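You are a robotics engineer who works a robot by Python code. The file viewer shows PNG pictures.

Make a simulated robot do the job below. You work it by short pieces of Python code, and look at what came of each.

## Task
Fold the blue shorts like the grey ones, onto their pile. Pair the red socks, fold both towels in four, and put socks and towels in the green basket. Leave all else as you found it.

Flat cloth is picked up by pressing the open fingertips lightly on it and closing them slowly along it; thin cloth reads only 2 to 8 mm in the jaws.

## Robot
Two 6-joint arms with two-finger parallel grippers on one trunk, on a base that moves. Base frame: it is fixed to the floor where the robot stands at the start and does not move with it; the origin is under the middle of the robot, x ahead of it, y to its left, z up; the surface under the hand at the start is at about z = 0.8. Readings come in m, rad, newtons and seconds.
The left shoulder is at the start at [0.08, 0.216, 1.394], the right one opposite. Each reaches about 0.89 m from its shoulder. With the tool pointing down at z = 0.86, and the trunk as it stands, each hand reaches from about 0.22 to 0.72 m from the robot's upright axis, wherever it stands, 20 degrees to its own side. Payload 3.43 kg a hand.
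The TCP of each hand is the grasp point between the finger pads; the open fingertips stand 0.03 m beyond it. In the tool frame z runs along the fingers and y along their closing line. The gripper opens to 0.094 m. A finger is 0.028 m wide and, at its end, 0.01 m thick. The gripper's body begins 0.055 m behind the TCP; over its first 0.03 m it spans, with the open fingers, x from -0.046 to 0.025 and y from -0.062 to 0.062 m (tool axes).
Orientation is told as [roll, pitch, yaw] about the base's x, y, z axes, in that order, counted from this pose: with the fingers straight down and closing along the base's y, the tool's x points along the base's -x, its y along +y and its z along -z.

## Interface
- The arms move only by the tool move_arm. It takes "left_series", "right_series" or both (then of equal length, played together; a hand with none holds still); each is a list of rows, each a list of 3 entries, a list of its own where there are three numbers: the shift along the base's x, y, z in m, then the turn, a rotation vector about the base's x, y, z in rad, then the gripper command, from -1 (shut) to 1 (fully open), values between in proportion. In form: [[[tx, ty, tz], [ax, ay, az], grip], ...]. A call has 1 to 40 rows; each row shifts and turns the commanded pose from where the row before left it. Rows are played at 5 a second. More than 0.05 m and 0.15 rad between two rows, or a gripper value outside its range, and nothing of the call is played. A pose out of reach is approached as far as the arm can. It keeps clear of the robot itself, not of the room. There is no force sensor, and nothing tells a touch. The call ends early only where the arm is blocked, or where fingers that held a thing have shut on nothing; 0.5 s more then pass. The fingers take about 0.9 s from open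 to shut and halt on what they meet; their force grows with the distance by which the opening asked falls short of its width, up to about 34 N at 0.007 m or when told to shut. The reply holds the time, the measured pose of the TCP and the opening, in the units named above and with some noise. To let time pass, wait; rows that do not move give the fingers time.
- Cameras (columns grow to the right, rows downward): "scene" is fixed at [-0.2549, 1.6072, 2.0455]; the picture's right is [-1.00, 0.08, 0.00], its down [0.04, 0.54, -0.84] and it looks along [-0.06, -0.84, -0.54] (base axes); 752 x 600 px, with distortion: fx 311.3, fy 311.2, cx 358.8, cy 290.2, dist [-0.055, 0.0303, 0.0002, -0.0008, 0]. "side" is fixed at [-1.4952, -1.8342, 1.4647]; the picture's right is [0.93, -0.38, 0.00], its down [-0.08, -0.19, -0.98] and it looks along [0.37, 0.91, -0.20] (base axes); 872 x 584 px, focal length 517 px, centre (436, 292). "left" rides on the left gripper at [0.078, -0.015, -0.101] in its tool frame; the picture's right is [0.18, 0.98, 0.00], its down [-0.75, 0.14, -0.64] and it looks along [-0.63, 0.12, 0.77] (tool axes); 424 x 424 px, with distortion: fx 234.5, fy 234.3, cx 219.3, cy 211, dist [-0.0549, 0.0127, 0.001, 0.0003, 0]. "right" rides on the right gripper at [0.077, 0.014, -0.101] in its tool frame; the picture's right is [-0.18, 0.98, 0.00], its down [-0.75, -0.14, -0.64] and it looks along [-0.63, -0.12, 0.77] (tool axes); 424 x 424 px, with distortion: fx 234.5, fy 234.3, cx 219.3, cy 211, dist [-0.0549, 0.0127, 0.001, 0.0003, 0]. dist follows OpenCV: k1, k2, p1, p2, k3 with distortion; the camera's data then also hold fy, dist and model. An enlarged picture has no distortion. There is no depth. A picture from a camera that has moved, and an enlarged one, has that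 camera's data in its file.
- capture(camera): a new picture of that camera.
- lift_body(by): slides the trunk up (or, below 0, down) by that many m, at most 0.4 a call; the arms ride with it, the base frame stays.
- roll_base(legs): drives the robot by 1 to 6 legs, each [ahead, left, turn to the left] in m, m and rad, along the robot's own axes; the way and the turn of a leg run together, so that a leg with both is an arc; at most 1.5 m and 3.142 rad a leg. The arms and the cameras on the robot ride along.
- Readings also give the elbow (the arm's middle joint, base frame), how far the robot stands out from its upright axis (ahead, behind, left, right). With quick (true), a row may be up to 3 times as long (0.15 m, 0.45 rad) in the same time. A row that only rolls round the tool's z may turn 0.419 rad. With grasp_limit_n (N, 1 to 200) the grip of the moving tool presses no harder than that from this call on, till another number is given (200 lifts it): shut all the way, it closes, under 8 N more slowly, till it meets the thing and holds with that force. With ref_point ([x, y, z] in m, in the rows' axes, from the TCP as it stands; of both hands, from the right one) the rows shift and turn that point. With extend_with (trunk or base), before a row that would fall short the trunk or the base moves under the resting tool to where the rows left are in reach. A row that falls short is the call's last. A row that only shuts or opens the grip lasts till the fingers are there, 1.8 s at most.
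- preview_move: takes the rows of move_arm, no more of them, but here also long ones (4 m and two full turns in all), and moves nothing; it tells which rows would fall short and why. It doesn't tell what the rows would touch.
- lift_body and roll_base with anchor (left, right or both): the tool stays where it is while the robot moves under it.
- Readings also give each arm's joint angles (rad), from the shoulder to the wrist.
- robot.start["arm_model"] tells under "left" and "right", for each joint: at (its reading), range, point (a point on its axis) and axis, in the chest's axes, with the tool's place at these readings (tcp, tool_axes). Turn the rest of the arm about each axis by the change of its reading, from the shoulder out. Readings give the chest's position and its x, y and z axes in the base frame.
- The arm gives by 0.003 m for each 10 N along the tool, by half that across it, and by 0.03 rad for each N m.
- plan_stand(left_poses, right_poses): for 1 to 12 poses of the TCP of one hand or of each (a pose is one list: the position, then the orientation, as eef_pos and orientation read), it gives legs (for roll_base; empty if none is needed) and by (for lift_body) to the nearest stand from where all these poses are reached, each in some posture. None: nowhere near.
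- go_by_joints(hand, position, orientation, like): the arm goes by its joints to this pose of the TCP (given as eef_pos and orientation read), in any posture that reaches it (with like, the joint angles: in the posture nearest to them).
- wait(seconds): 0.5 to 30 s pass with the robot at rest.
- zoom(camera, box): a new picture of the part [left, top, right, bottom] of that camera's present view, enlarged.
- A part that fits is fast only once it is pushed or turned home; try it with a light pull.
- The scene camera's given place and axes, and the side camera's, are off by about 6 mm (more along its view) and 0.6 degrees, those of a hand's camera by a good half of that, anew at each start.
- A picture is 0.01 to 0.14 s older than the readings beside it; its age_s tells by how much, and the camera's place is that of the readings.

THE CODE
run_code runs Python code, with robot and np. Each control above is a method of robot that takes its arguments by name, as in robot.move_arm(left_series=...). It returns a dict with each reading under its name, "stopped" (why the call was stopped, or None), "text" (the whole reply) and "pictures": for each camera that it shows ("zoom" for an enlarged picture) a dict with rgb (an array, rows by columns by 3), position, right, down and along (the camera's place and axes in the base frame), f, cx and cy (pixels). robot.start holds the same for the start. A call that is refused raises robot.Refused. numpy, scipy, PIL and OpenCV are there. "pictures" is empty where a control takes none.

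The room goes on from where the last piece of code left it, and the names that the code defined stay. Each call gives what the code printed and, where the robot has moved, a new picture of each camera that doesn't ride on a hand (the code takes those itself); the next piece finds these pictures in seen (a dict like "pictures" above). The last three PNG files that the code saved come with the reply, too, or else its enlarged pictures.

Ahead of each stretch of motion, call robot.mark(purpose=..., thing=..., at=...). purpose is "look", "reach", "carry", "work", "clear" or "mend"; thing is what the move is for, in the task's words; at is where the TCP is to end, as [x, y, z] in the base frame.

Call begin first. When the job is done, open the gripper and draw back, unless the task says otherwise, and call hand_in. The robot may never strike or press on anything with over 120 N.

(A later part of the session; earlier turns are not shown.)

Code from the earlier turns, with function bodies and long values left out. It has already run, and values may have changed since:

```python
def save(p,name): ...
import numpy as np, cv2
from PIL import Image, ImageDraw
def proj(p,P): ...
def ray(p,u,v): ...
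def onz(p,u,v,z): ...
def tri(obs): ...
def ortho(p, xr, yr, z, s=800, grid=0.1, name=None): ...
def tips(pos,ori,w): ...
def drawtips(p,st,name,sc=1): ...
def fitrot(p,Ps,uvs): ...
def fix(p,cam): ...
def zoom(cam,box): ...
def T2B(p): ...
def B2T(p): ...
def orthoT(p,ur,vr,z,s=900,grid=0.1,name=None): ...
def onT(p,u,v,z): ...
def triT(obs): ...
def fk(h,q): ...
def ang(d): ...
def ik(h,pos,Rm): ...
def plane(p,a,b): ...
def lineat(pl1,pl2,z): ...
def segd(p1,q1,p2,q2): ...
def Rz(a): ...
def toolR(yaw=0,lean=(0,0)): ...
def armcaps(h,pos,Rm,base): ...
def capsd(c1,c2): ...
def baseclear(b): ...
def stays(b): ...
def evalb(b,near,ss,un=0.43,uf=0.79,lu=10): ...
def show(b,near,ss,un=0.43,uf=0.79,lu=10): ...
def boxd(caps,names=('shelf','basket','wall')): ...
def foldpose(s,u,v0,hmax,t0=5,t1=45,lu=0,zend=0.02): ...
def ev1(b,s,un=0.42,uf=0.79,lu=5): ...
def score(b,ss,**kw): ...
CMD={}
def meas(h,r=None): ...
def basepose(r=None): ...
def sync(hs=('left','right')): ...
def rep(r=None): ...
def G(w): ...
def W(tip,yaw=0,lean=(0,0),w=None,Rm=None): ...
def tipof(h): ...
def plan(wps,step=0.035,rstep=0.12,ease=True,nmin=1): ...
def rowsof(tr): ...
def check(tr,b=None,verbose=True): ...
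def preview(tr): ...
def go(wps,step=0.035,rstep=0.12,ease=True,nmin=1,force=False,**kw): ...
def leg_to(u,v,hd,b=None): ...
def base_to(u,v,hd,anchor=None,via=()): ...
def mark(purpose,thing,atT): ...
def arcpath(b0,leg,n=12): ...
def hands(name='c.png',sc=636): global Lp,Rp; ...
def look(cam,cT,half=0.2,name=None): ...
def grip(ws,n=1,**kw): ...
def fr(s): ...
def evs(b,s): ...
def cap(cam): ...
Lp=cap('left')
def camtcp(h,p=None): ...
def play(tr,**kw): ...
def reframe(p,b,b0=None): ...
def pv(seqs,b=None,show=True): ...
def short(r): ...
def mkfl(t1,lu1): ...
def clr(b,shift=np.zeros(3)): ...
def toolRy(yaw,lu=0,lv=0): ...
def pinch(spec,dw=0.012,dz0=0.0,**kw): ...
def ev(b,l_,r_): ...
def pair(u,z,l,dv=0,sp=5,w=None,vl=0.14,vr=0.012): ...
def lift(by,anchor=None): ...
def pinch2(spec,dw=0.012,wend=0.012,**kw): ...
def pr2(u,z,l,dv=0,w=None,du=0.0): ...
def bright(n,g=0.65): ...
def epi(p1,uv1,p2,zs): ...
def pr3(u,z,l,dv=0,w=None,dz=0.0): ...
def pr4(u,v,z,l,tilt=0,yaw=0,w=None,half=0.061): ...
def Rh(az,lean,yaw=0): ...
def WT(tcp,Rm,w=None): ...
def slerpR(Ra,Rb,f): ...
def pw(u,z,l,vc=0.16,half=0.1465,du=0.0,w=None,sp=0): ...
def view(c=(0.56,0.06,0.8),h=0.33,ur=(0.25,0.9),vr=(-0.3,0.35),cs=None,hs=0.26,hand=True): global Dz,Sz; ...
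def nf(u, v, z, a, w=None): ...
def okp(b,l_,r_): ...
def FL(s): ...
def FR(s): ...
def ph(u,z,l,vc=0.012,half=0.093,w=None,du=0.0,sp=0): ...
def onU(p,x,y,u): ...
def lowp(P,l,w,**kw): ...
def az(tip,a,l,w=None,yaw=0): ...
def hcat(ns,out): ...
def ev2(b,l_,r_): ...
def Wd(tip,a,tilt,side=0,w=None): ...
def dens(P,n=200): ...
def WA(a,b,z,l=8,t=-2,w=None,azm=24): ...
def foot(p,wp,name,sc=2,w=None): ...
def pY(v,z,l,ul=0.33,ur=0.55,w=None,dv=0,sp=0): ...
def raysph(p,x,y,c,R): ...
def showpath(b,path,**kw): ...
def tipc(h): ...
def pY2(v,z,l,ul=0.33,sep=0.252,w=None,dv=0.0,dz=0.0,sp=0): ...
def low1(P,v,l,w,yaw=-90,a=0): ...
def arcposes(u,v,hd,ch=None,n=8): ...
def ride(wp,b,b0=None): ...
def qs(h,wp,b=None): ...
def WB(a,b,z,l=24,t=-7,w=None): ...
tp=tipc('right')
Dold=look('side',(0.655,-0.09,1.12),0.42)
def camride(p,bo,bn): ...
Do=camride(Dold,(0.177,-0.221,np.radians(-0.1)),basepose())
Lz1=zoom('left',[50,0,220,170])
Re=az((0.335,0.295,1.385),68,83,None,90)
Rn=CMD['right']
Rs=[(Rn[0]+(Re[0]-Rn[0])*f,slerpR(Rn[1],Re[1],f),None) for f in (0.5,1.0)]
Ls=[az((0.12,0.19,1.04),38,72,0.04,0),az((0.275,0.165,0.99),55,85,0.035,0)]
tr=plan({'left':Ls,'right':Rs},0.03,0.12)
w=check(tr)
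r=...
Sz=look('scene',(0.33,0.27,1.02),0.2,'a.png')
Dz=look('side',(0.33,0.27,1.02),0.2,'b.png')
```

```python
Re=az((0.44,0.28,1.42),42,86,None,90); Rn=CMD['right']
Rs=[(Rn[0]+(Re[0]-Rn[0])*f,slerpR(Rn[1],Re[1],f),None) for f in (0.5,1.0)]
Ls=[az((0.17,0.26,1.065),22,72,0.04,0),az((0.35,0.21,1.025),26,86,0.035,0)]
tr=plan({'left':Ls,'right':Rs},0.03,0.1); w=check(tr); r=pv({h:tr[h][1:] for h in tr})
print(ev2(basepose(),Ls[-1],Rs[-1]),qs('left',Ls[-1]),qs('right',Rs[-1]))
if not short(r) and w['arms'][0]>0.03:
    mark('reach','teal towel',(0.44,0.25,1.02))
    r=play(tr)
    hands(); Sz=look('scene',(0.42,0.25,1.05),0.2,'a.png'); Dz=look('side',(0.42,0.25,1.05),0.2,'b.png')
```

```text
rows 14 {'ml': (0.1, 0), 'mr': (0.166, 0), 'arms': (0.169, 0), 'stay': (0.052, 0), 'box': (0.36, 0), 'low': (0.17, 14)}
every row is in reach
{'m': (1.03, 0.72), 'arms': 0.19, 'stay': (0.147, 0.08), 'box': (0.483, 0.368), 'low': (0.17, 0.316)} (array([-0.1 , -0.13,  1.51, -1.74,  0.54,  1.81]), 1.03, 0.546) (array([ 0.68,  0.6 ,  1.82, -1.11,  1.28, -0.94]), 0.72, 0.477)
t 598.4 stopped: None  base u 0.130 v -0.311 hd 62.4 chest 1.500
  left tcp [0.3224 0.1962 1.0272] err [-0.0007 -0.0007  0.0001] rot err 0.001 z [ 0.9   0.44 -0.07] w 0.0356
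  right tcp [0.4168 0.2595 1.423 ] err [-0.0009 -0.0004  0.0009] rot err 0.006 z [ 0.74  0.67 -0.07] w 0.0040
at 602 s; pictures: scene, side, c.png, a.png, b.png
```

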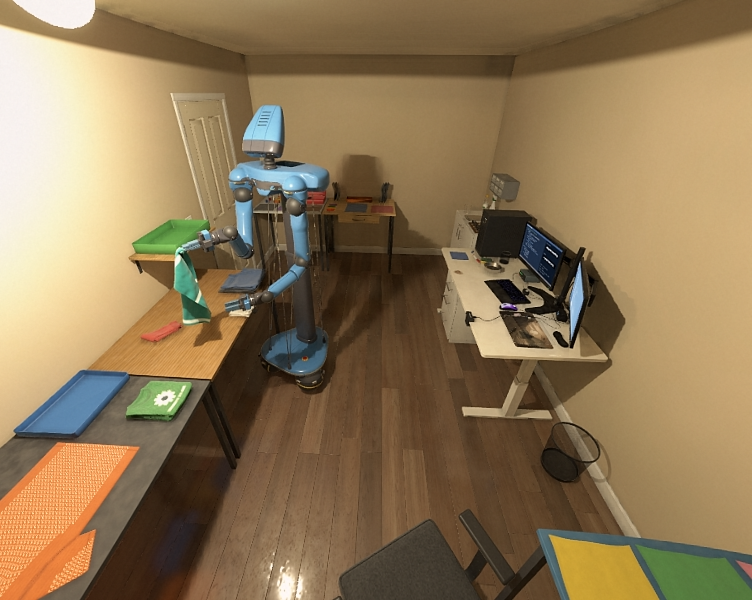

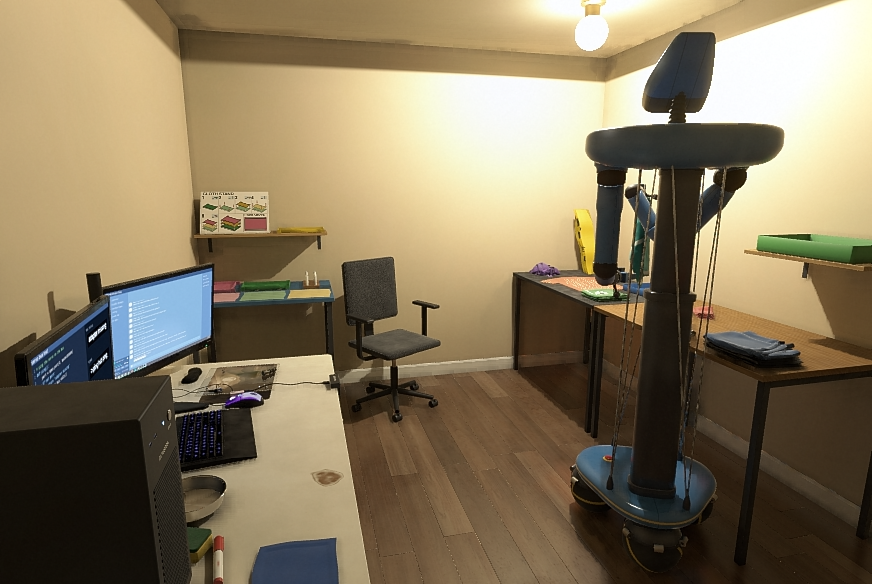

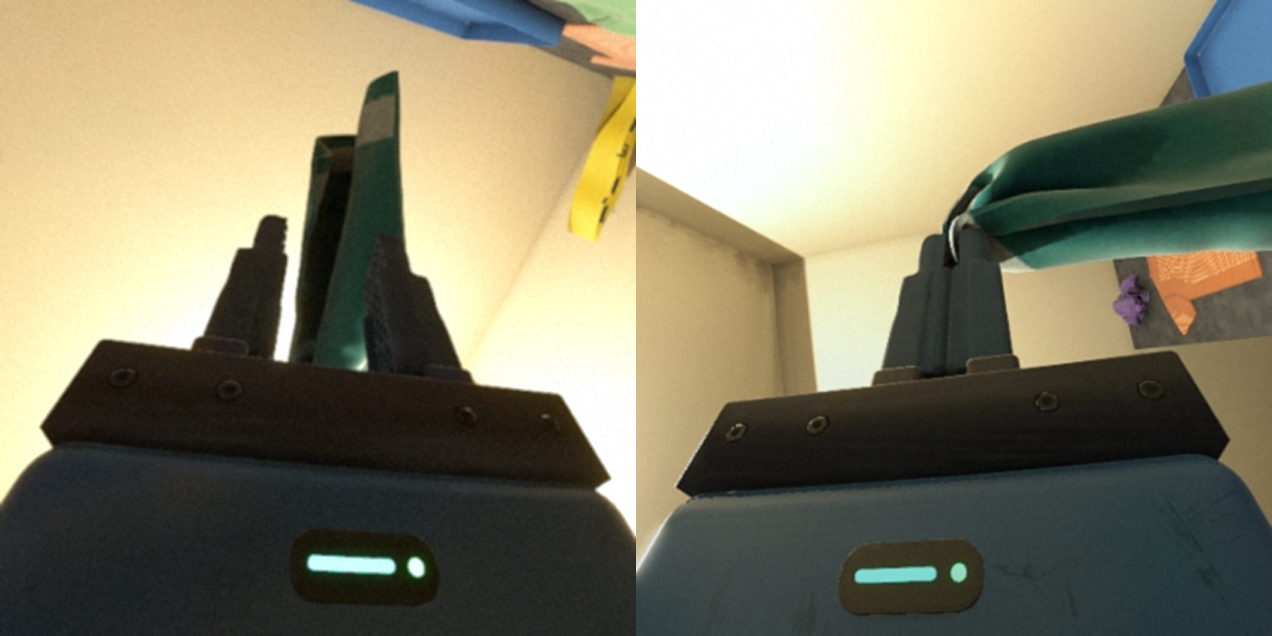

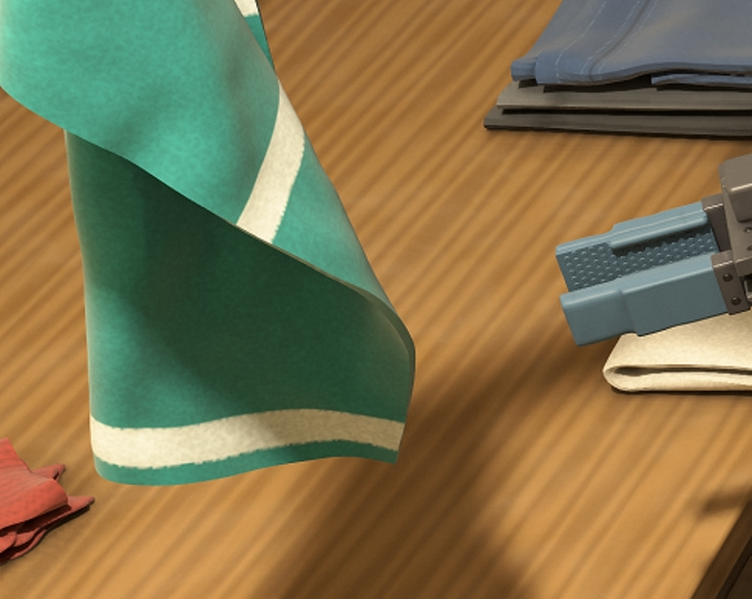

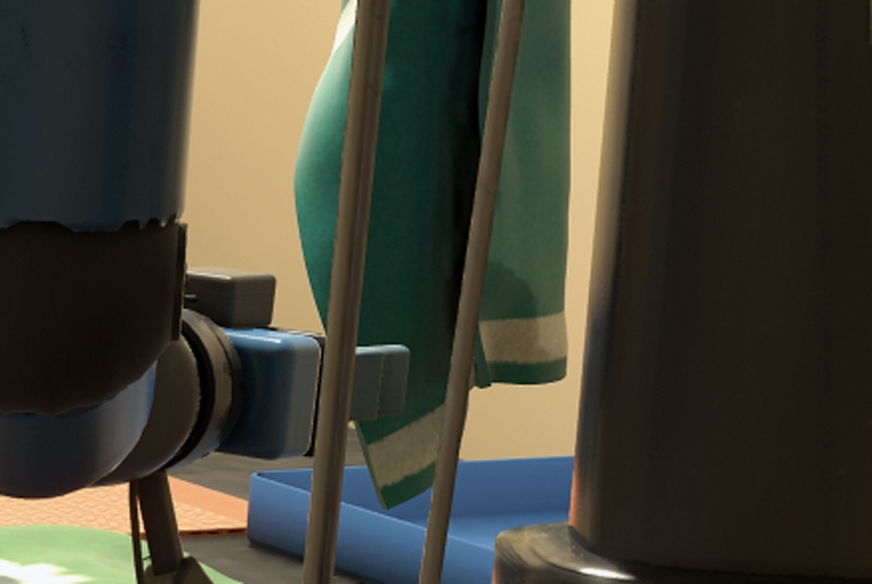

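```python
Lz1=zoom('left',[170,30,310,170]); Dz=look('side',(0.45,0.25,1.02),0.12,'b.png'); Sz=look('scene',(0.45,0.25,1.02),0.14,'c.png'); Lz2=zoom('left',[170,30,310,170])
Image.fromarray(np.hstack([cv2.resize(p['rgb'],(848,848),interpolation=cv2.INTER_CUBIC) for p in (Lz1,Lz2)])).save('a.png'); bright('a.png',0.5); bright('b.png',0.6)
```

```text
at 606 s; pictures: c.png, a.png, b.png
```

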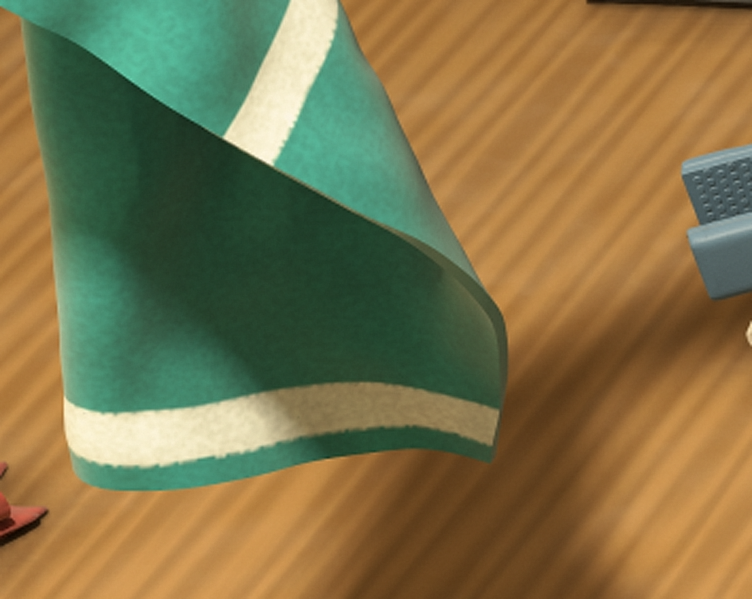

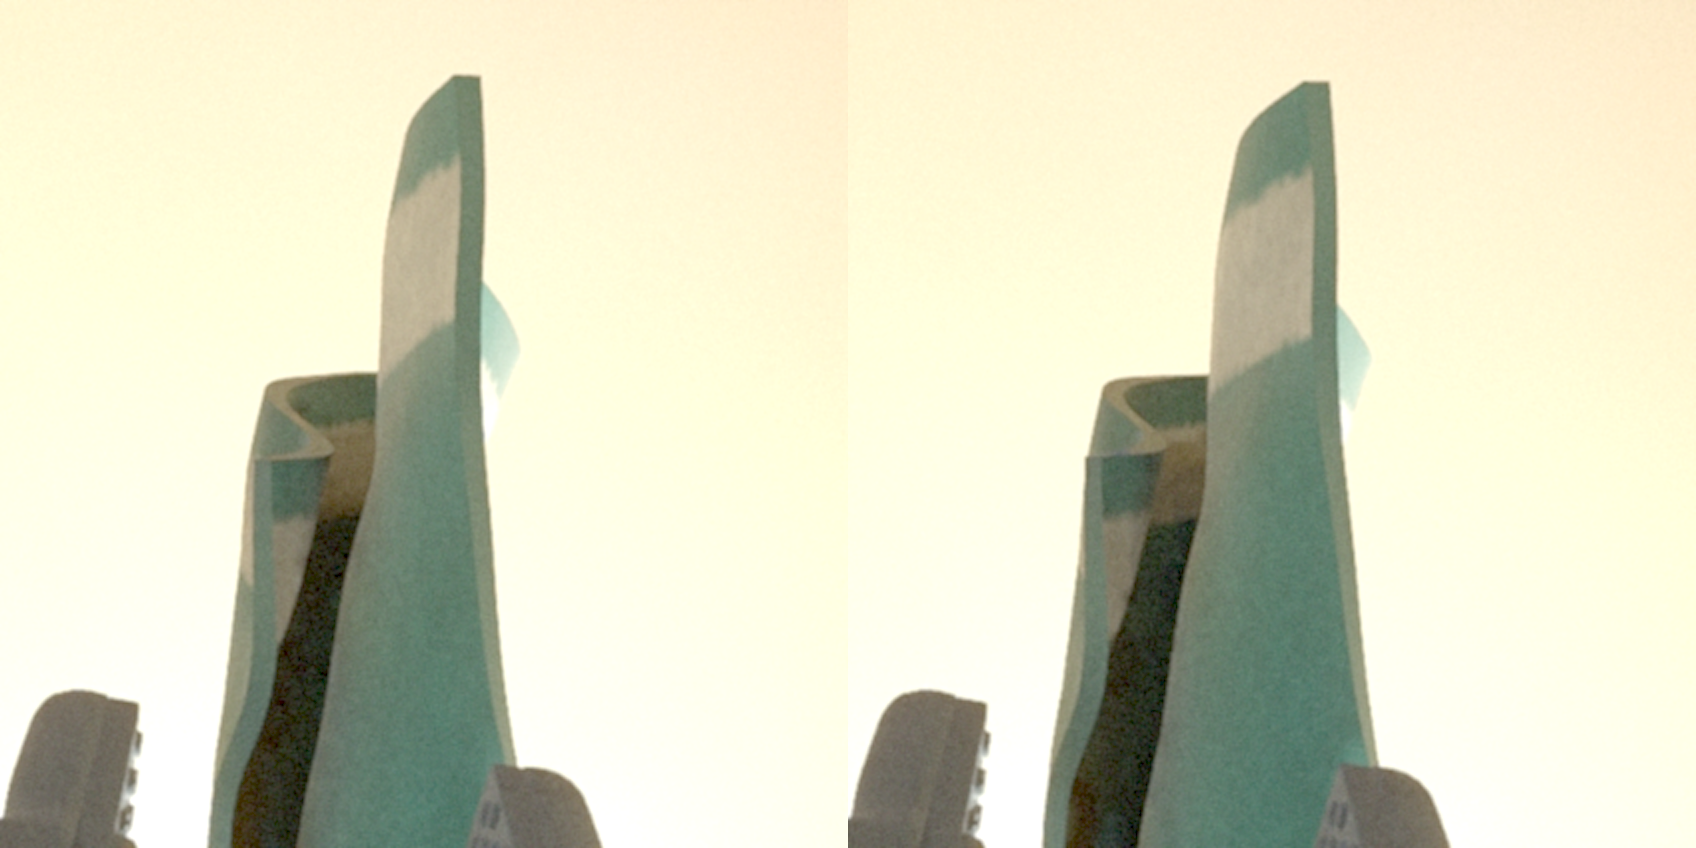

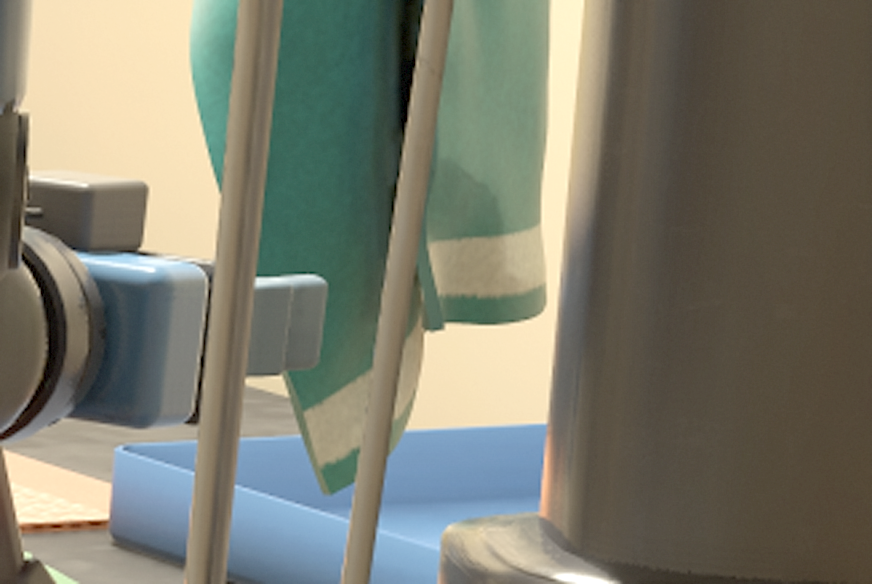

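```python
C_=triT([(Lz2,(1317-848)/2,83/2),(Sz,492,461),(Dz,328,493)]); print('C',C_)
print('stripe top on long edge',triT([(Lz2,(1324-848)/2,337/2),(Sz,500,410),(Dz,303,412)]))
print('D',triT([(Lz2,(1093-848)/2,457/2),(Dz,435,330)]))
print('short',triT([(Lz2,(1240-848)/2,140/2),(Sz,420,449)]),triT([(Lz2,(1368-848)/2,355/2),(Sz,85,485)]))
def pF(v,z,a,l,y,u=0.345): return az((u,v,z),a,l,None,y)
b0=basepose()
for wp in [az((0.44,0.25,0.985),26,97,None,180),az((0.36,0.22,1.2),15,90,None,90),az((0.36,0.22,1.42),-10,85,None,0),pF(0.2,1.26,10,95,0)]: print(qs('left',wp))
b1=b0[:3]+(1.39,)
for wp in [pF(0.33,1.1,25,90,-10),pF(0.46,1.0,35,88,0),pF(0.33,0.97,20,85,-30),pF(0.22,0.83,0,80,-65),pF(0.22,0.83,10,76,-80)]: print(qs('left',wp,b1))
```

```text
C (array([0.4222, 0.2571, 0.9523]), array([0.0021, 0.0007, 0.0024]))
stripe top on long edge (array([0.4116, 0.2597, 0.9792]), array([0.0014, 0.0013, 0.002 ]))
D (array([0.4496, 0.2464, 1.0067]), array([0.0022, 0.0022]))
short (array([0.4463, 0.2597, 0.9584]), array([0.0003, 0.0003])) (array([0.5162, 0.3397, 0.9966]), array([0.0049, 0.0049]))
(array([-0.24,  0.3 ,  0.68, -2.59,  0.81, -0.46]), 0.28, 0.666)
(array([-0.  , -0.03,  1.92, -1.29,  0.87, -0.42]), 0.65, 0.452)
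(array([ 0.12,  0.52,  1.99, -1.37,  1.53,  0.61]), 0.48, 0.434)
(array([ 0.05, -0.03,  2.04, -1.37,  0.99,  1.1 ]), 0.53, 0.421)
(array([ 0.08,  0.15,  1.74, -1.24,  0.79,  1.29]), 0.83, 0.496)
(array([ 0.12,  0.43,  1.04, -1.65,  0.6 ,  1.7 ]), 1.0, 0.628)
(array([ 0.12,  0.18,  1.35, -1.49,  0.86,  2.07]), 0.93, 0.578)
(array([ 0.12,  0.23,  0.88, -1.57,  1.17,  3.13]), -0.13, 0.647)
(array([ 0.06,  0.08,  1.13, -1.52,  0.93, -3.05]), -0.05, 0.614)
at 606 s; pictures: none, as the robot has not moved
```

```python
Rn=CMD['right']; Rs=[(Rn[0]+[0,0,0.07*f],Rn[1],None) for f in (0.7,1.0,1.0)]
dC=np.array([np.cos(np.radians(12))*np.cos(np.radians(10)),np.cos(np.radians(12))*np.sin(np.radians(10)),np.sin(np.radians(12))])
TC=np.array([0.448,0.264,1.048])
Ls=[az((0.355,0.22,1.027),21,91,0.035,60),az((0.365,0.238,1.03),15,97,0.035,120),az(TC-0.07*dC,10,102,0.034,180)]
tr=plan({'left':Ls,'right':Rs},0.03,0.147,ease=False); w=check(tr); r=pv({h:tr[h][1:] for h in tr})
print(qs('left',Ls[-1]),qs('left',az(TC,10,102,0.034,180)))
if not short(r) and w['arms'][0]>0.03:
    mark('reach','teal towel',TC-0.03*dC)
    r=play(tr)
    hands(); Sz=look('scene',(0.43,0.255,1.06),0.12,'a.png'); Dz=look('side',(0.43,0.255,1.06),0.12,'b.png')
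```

```text
rows 22 {'ml': (0.276, 22), 'mr': (0.65, 15), 'arms': (0.162, 22), 'stay': (0.08, 0), 'box': (0.368, 0), 'low': (0.154, 15)}
every row is in reach
(array([ 0.01,  0.25,  0.86, -2.09,  1.12, -0.92]), 0.77, 0.65) (array([-0.11,  0.41,  0.67, -2.19,  1.05, -0.82]), 0.64, 0.667)
t 610.9 stopped: None  base u 0.130 v -0.311 hd 62.4 chest 1.500
  left tcp [0.3512 0.2468 1.027 ] err [-0.0004 -0.0003 -0.0002] rot err 0.003 z [0.96 0.17 0.21] w 0.0356
  right tcp [0.4179 0.2596 1.4924] err [ 0.0002 -0.0004  0.0003] rot err 0.002 z [ 0.74  0.67 -0.07] w 0.0040
at 611 s; pictures: scene, side, c.png, a.png, b.png
```

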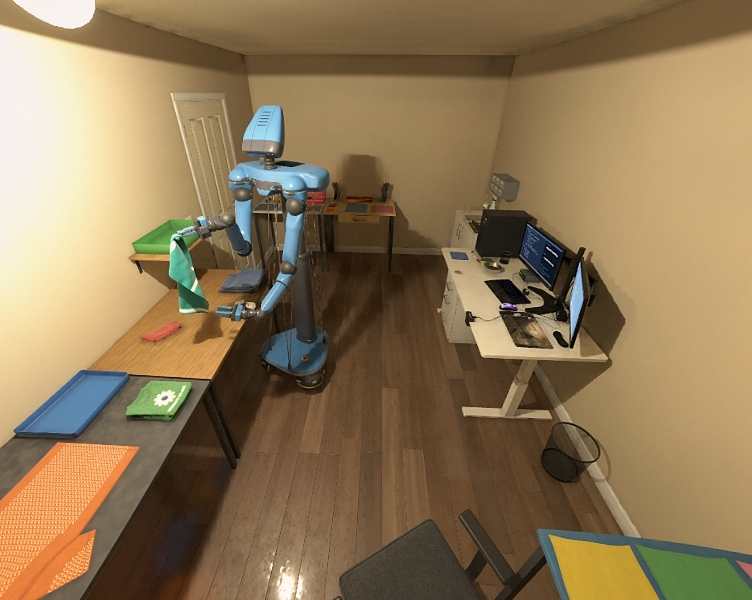

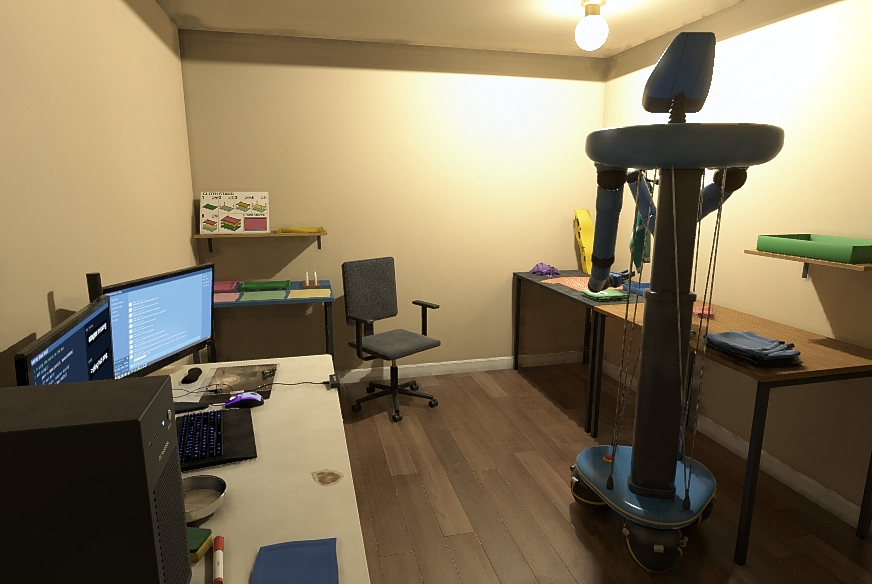

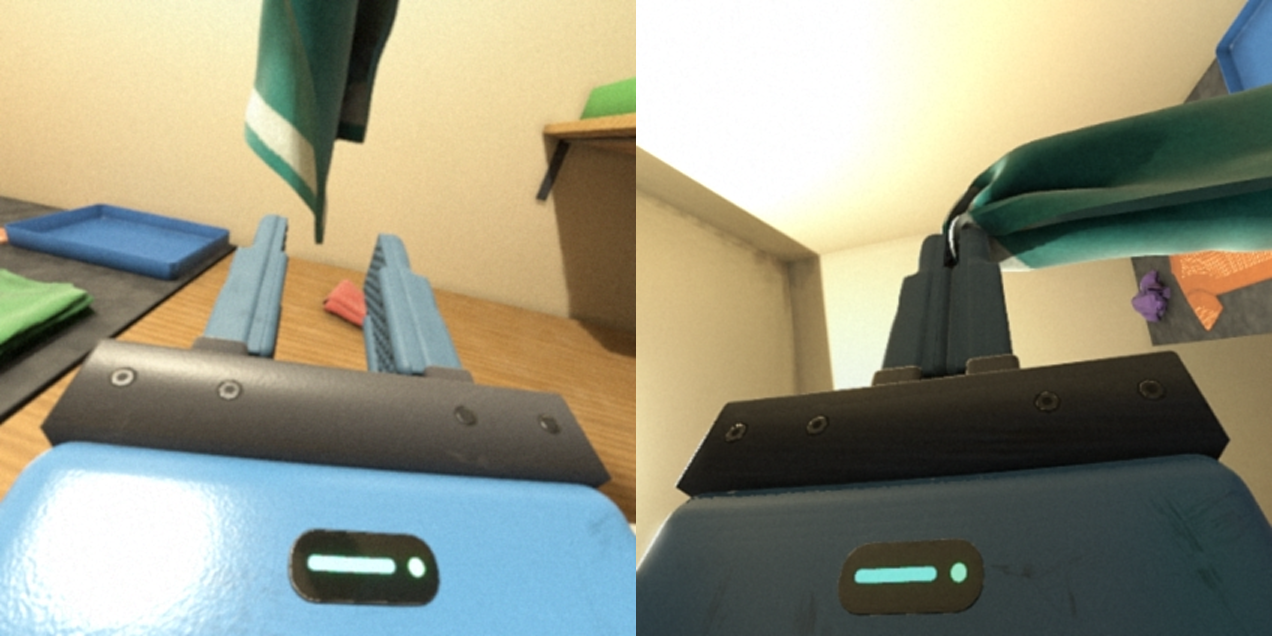

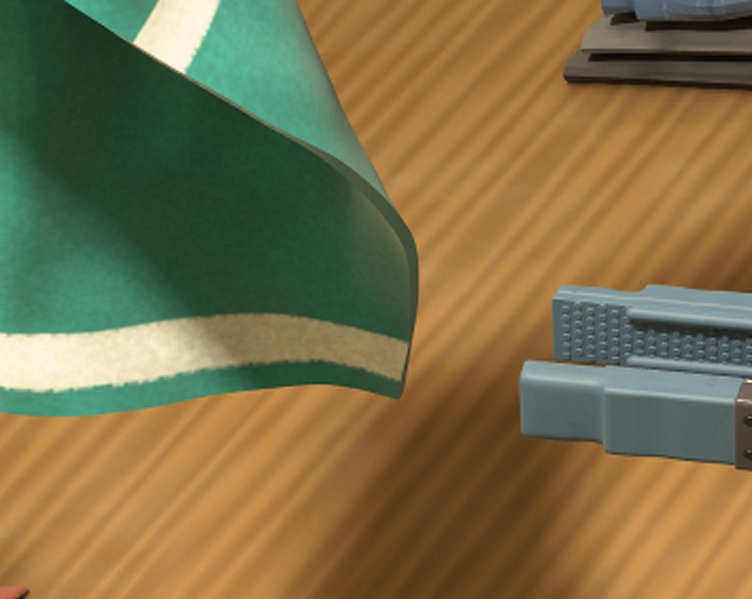

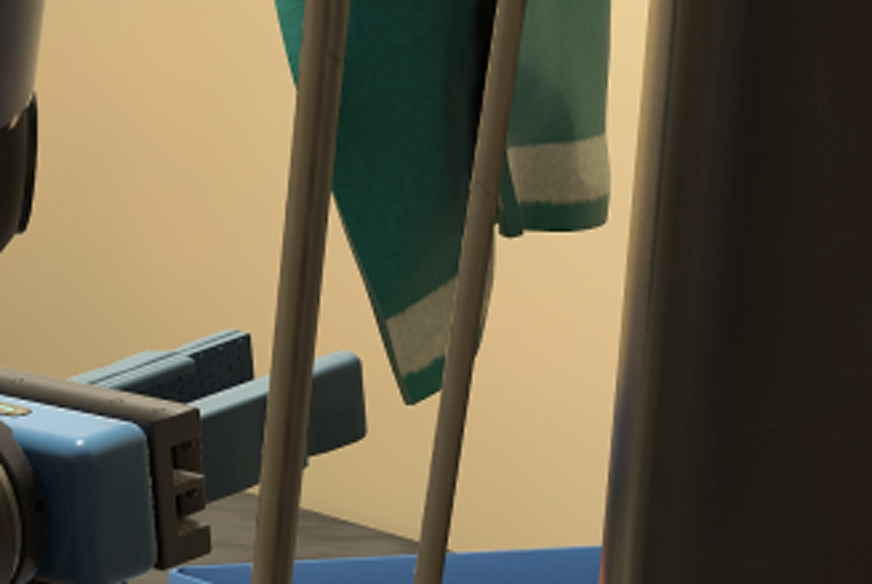

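```python
C_,e=triT([(Lp,319/1.5,242/1.5),(Sz,400,398),(Dz,408,404)]); print(C_,e)
T_=TC+(C_-np.array([0.4222,0.2571,1.0223]))+[0.001,0,0.001]; print(T_)
if np.linalg.norm(T_-TC)<0.015:
    r=go({'left':[az(T_-0.03*dC,10,102,0.034,180),az(T_,10,102,0.03,180)]},step=0.022)
    r=grip({'left':0.0})
hands(); Sz=look('scene',(0.43,0.255,1.06),0.12,'a.png'); Dz=look('side',(0.43,0.255,1.06),0.12,'b.png')
```

```text
[0.4285 0.2618 1.0242] [0.0044 0.0029 0.0016]
[0.4553 0.2687 1.0509]
rows 5 {'ml': (0.115, 5), 'mr': (0.65, 0), 'arms': (0.124, 5), 'stay': (0.081, 5), 'box': (0.377, 5), 'low': (0.17, 1)}
t 612.4 stopped: None  base u 0.130 v -0.311 hd 62.4 chest 1.500
  left tcp [0.4264 0.2636 1.0447] err [-0.      0.0001  0.    ] rot err 0.004 z [0.96 0.17 0.21] w 0.0296
  right tcp [0.4177 0.2601 1.4919] err [-0.0001  0.0001 -0.0002] rot err 0.002 z [ 0.74  0.67 -0.07] w 0.0040
t 613.1 stopped: None  base u 0.130 v -0.311 hd 62.4 chest 1.500
  left tcp [0.4265 0.263  1.0442] err [ 0.0001 -0.0006 -0.0005] rot err 0.004 z [0.96 0.17 0.21] w 0.0072
  right tcp [0.4175 0.26   1.492 ] err [-0.0003  0.0001 -0.0001] rot err 0.002 z [ 0.74  0.67 -0.07] w 0.0040
at 616 s; pictures: scene, side, c.png, a.png, b.png
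```

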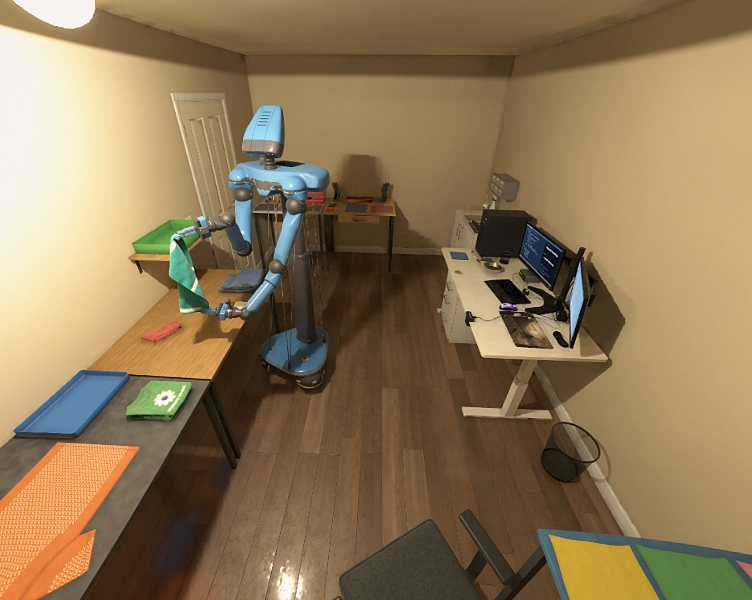

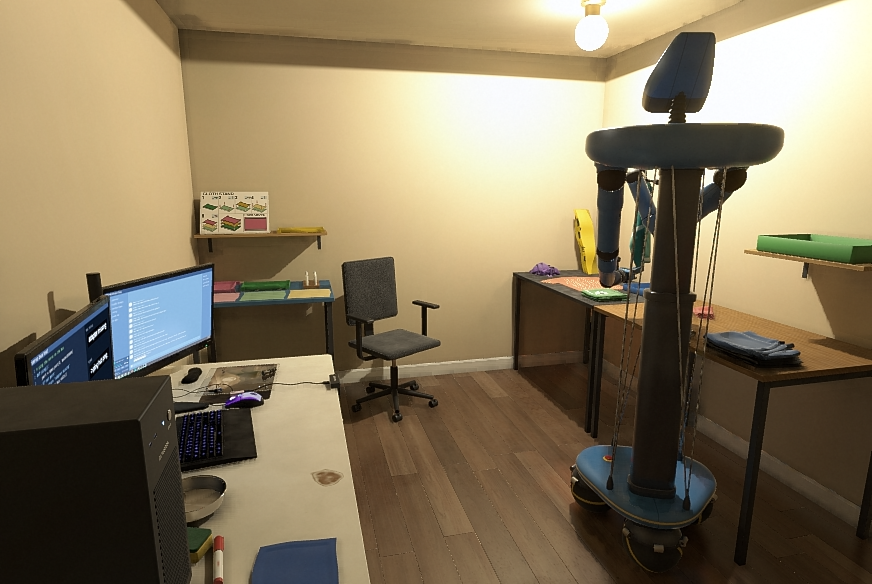

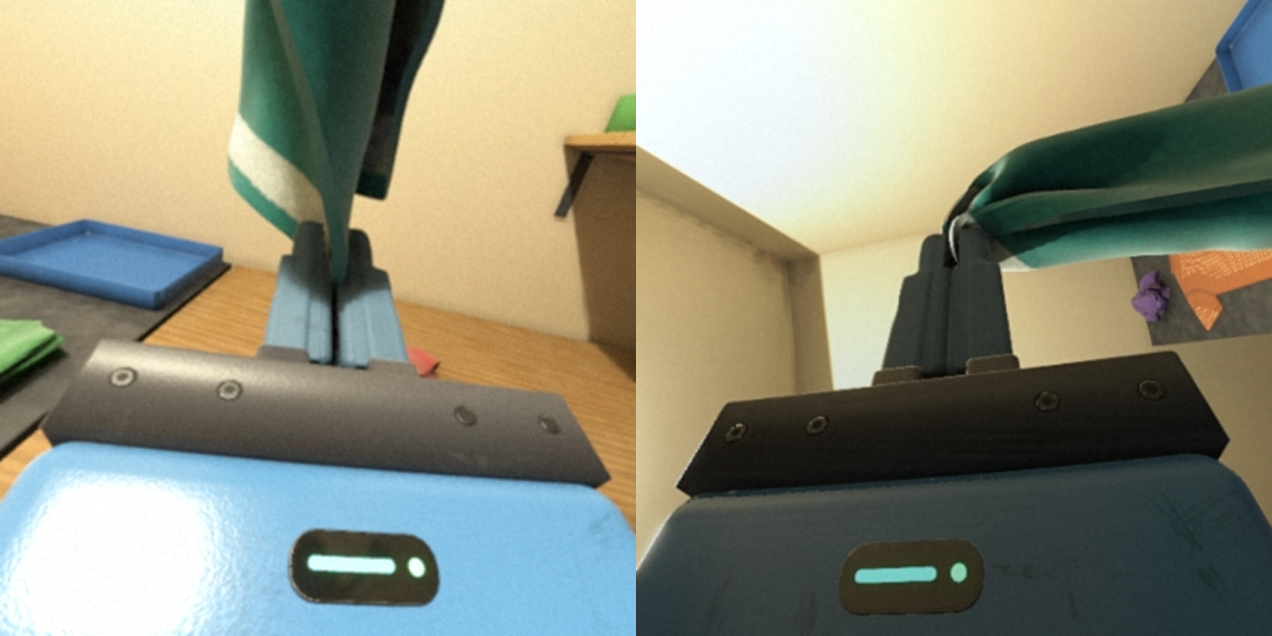

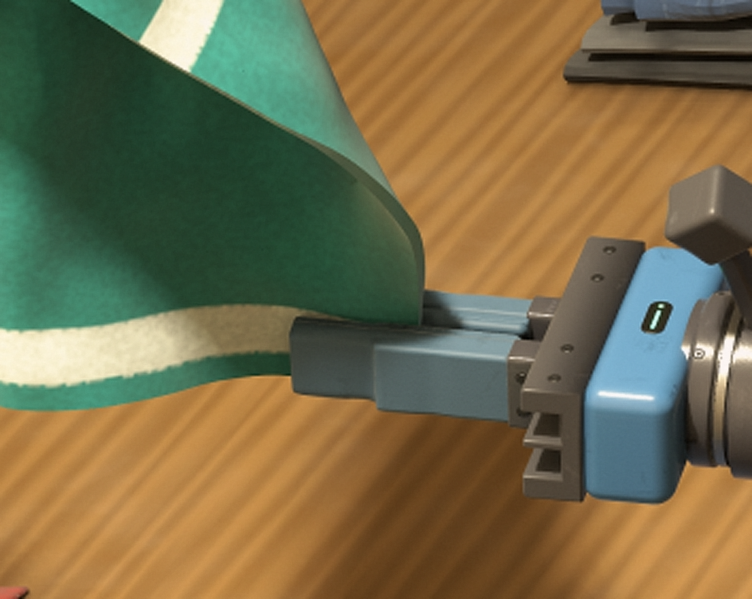

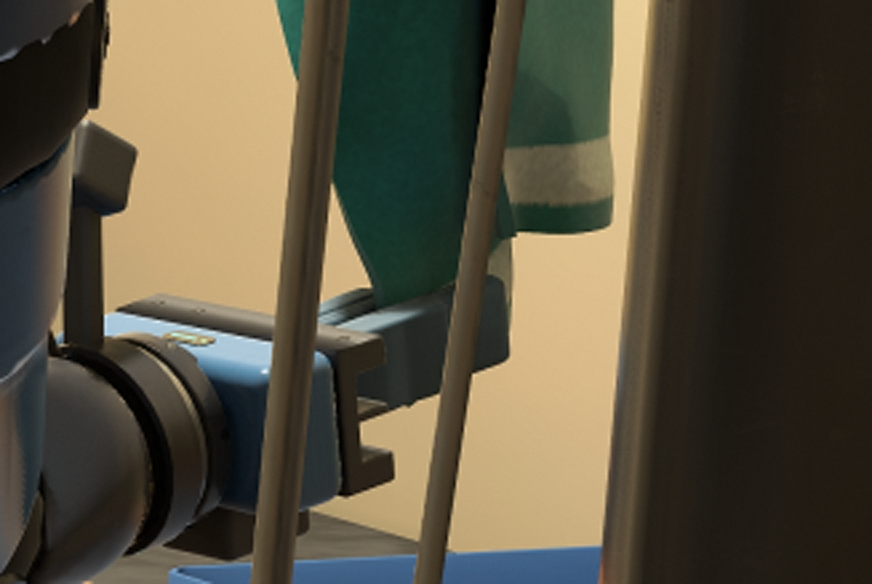

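```python
Ls=[az((0.42,0.28,1.14),6,96,None,130),az((0.36,0.275,1.28),-4,88,None,62),az((0.34,0.26,1.42),-15,80,None,0)]
Rs=[az((0.57,0.21,1.43),62,84,None,80),az((0.62,0.13,1.25),85,72,None,55),az((0.51,0.14,1.06),110,60,None,25)]
tr=plan({'left':Ls,'right':Rs},0.035,0.14); w=check(tr); r=pv({h:tr[h][1:] for h in tr})
print([round(np.linalg.norm(a[0]+0.03*a[1][:,2]-b[0]-0.03*b[1][:,2]),2) for a,b in zip(tr['left'],tr['right'])])
print(qs('left',Ls[-1]),qs('right',Rs[-1]),ev2(basepose(),Ls[-1],Rs[-1]))
```

```text
rows 24 {'ml': (0.115, 0), 'mr': (0.258, 10), 'arms': (0.124, 0), 'stay': (0.073, 24), 'box': (0.077, 17), 'low': (0.172, 0)}
every row is in reach
[0.44, 0.43, 0.41, 0.39, 0.38, 0.36, 0.34, 0.33, 0.31, 0.3, 0.29, 0.29, 0.28, 0.29, 0.29, 0.3, 0.3, 0.31, 0.32, 0.33, 0.35, 0.36, 0.38, 0.4, 0.42]
(array([ 0.19,  0.66,  1.8 , -1.43,  1.68,  0.69]), 0.32, 0.483) (array([-0.17,  0.03,  1.78,  0.89,  1.23, -1.49]), 0.78, 0.486) {'m': (0.32, 0.78), 'arms': 0.307, 'stay': (0.207, 0.073), 'box': (0.561, 0.113), 'low': (0.466, 0.202)}
at 620 s; pictures: scene, side
```

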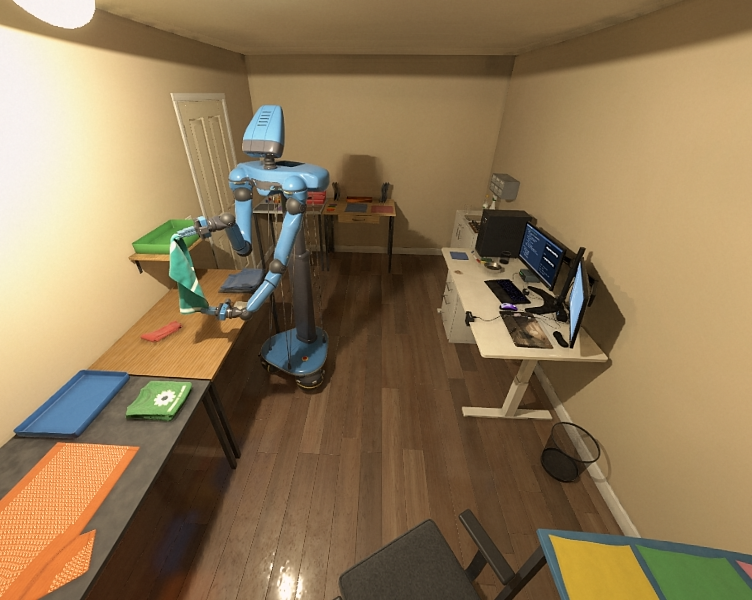

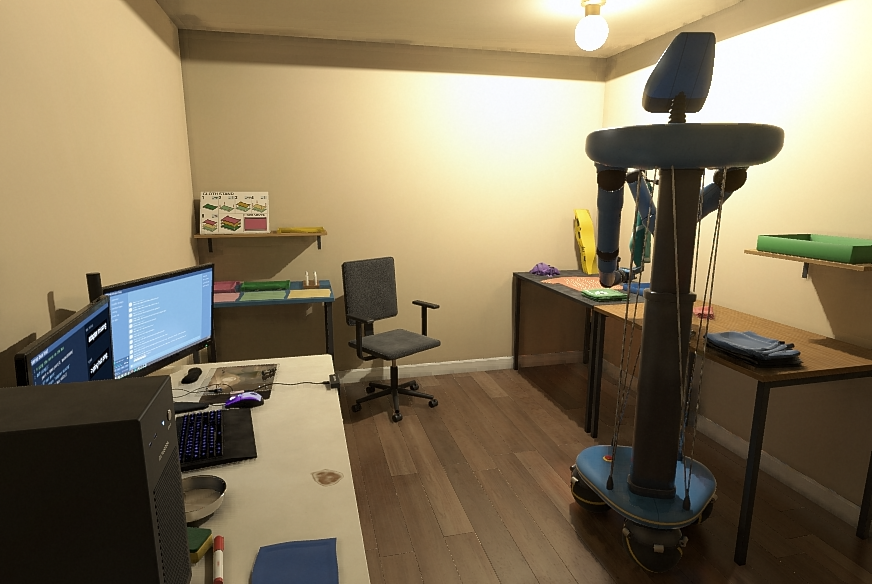

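```python
mark('work','teal towel',(0.31,0.268,1.425))
r=play(tr)
hands(); Sz=look('scene',(0.42,0.2,1.18),0.35,'a.png'); Dz=look('side',(0.42,0.2,1.18),0.4,'b.png')
```

```text
t 625.7 stopped: None  base u 0.130 v -0.311 hd 62.4 chest 1.500
  left tcp [0.3115 0.2669 1.4252] err [ 0.0001 -0.0008 -0.    ] rot err 0.004 z [ 0.95 -0.26 -0.17] w 0.0068
  right tcp [0.5181 0.1151 1.0756] err [-0.0008 -0.0005  0.0006] rot err 0.002 z [-0.3   0.81 -0.5 ] w 0.0032
at 628 s; pictures: scene, side, c.png, a.png, b.png
```

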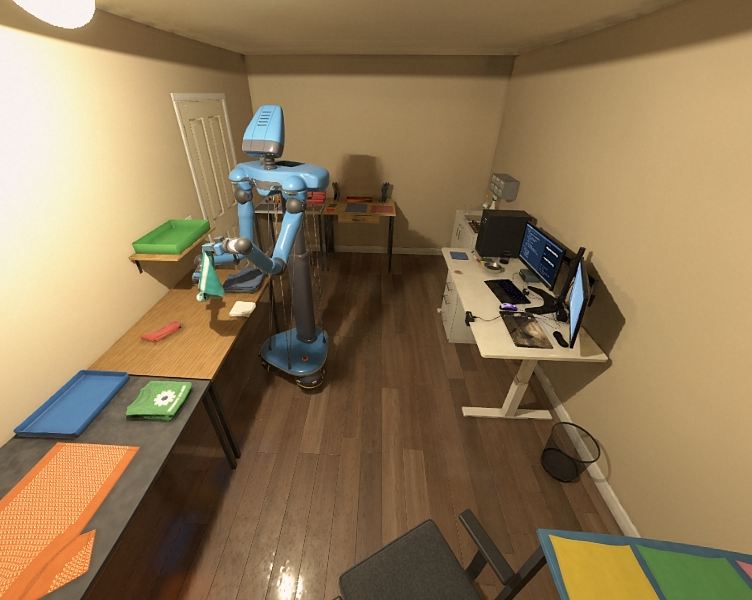

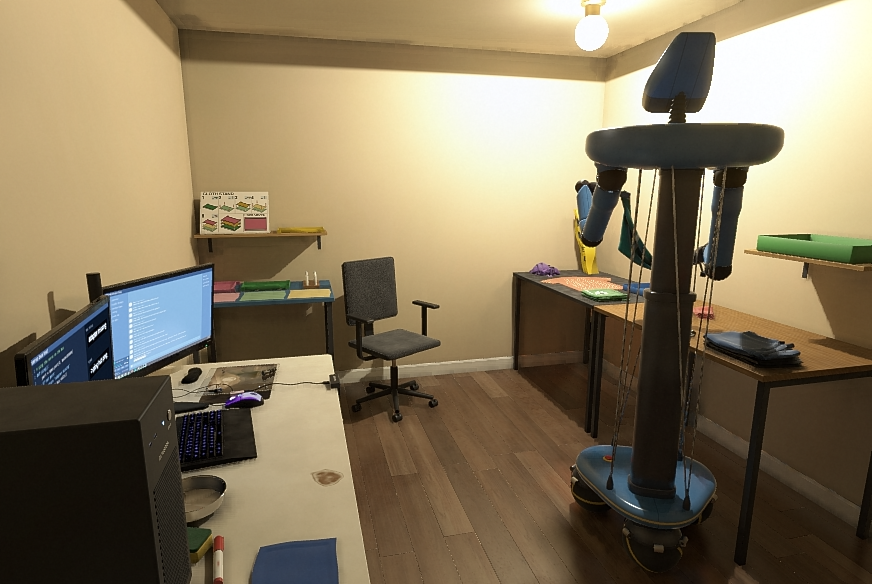

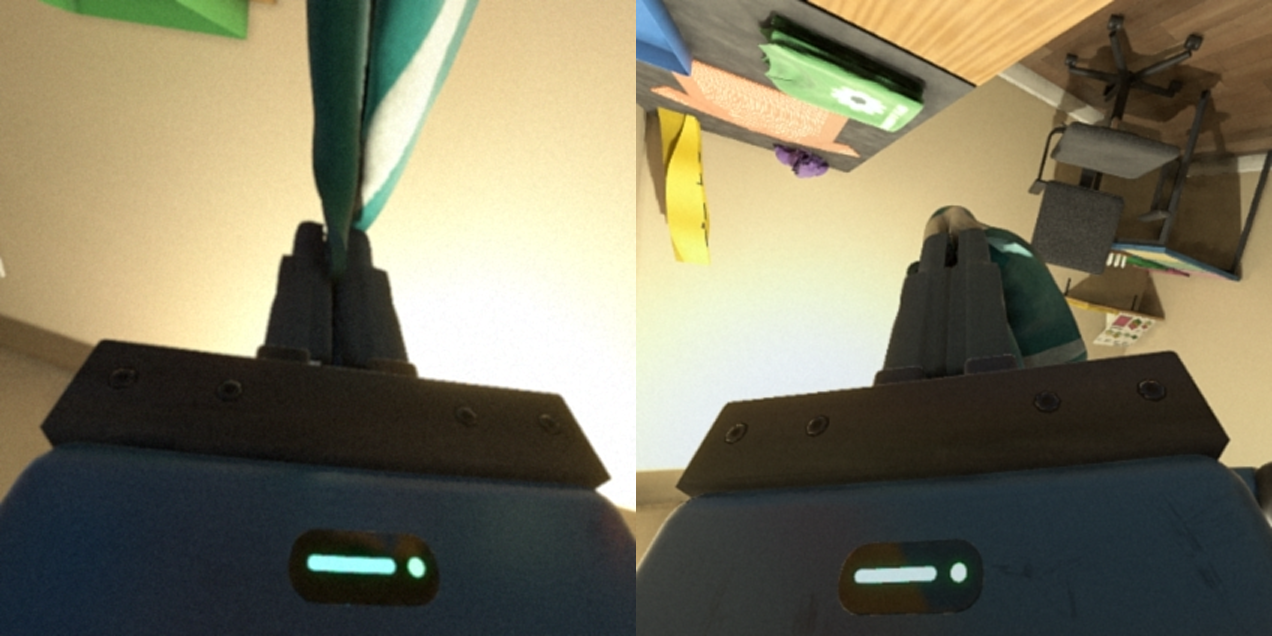

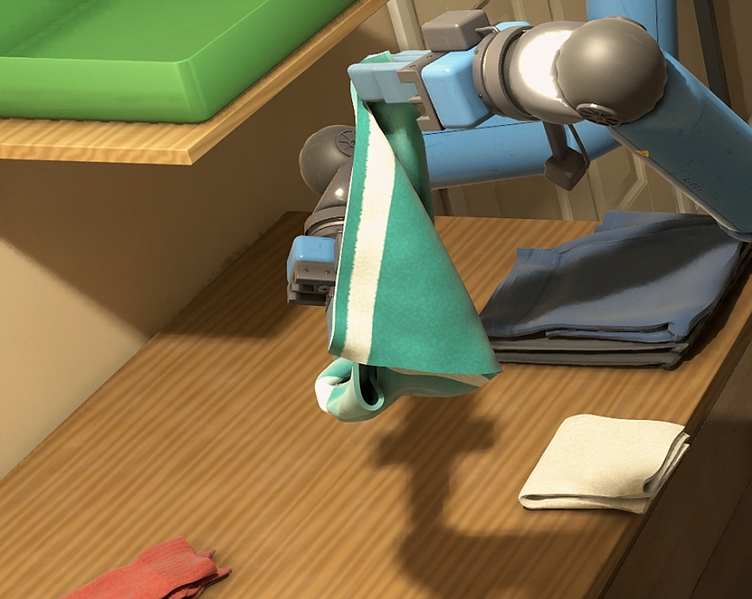

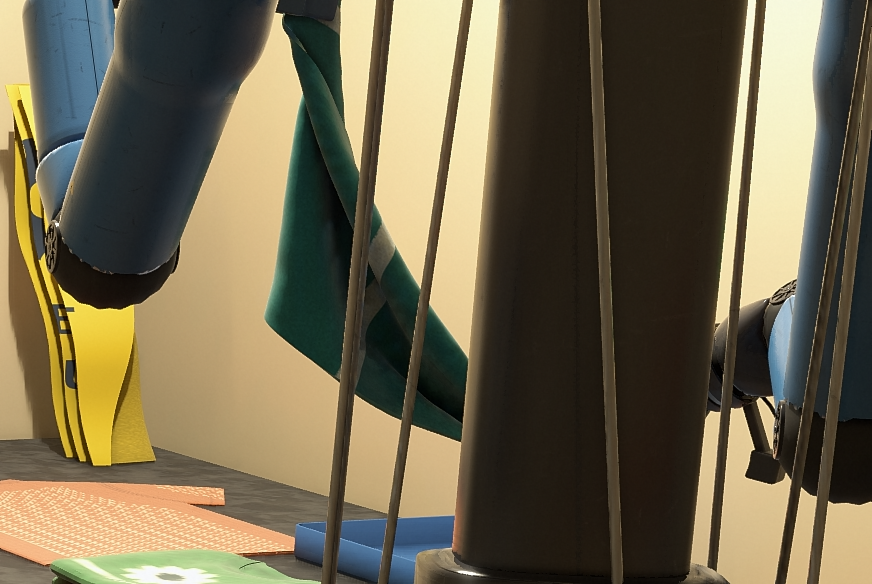

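```python
mark('clear','teal towel',(0.6,0.12,1.14))
r=grip({'right':0.04})
Rs=[az((0.555,0.125,1.09),114,62,0.04,18),az((0.58,0.15,1.15),125,68,0.04,5)]
tr=plan({'right':Rs},0.03,0.14); w=check(tr); r=pv({'right':tr['right'][1:]})
if not short(r) and w['box'][0]>0.04: r=play(tr)
hands(); Sz=look('scene',(0.38,0.24,1.15),0.35,'a.png'); Dz=look('side',(0.38,0.24,1.15),0.4,'b.png')
```

```text
t 629.2 stopped: None  base u 0.130 v -0.311 hd 62.4 chest 1.500
  left tcp [0.3116 0.267  1.4248] err [ 0.0001 -0.0007 -0.0004] rot err 0.006 z [ 0.95 -0.26 -0.17] w 0.0068
  right tcp [0.5186 0.1151 1.0751] err [-0.0003 -0.0004  0.0001] rot err 0.002 z [-0.3   0.81 -0.5 ] w 0.0400
rows 6 {'ml': (0.322, 0), 'mr': (0.421, 6), 'arms': (0.307, 0), 'stay': (0.073, 0), 'box': (0.025, 5), 'low': (0.237, 0)}
every row is in reach
at 633 s; pictures: scene, side, c.png, a.png, b.png
```

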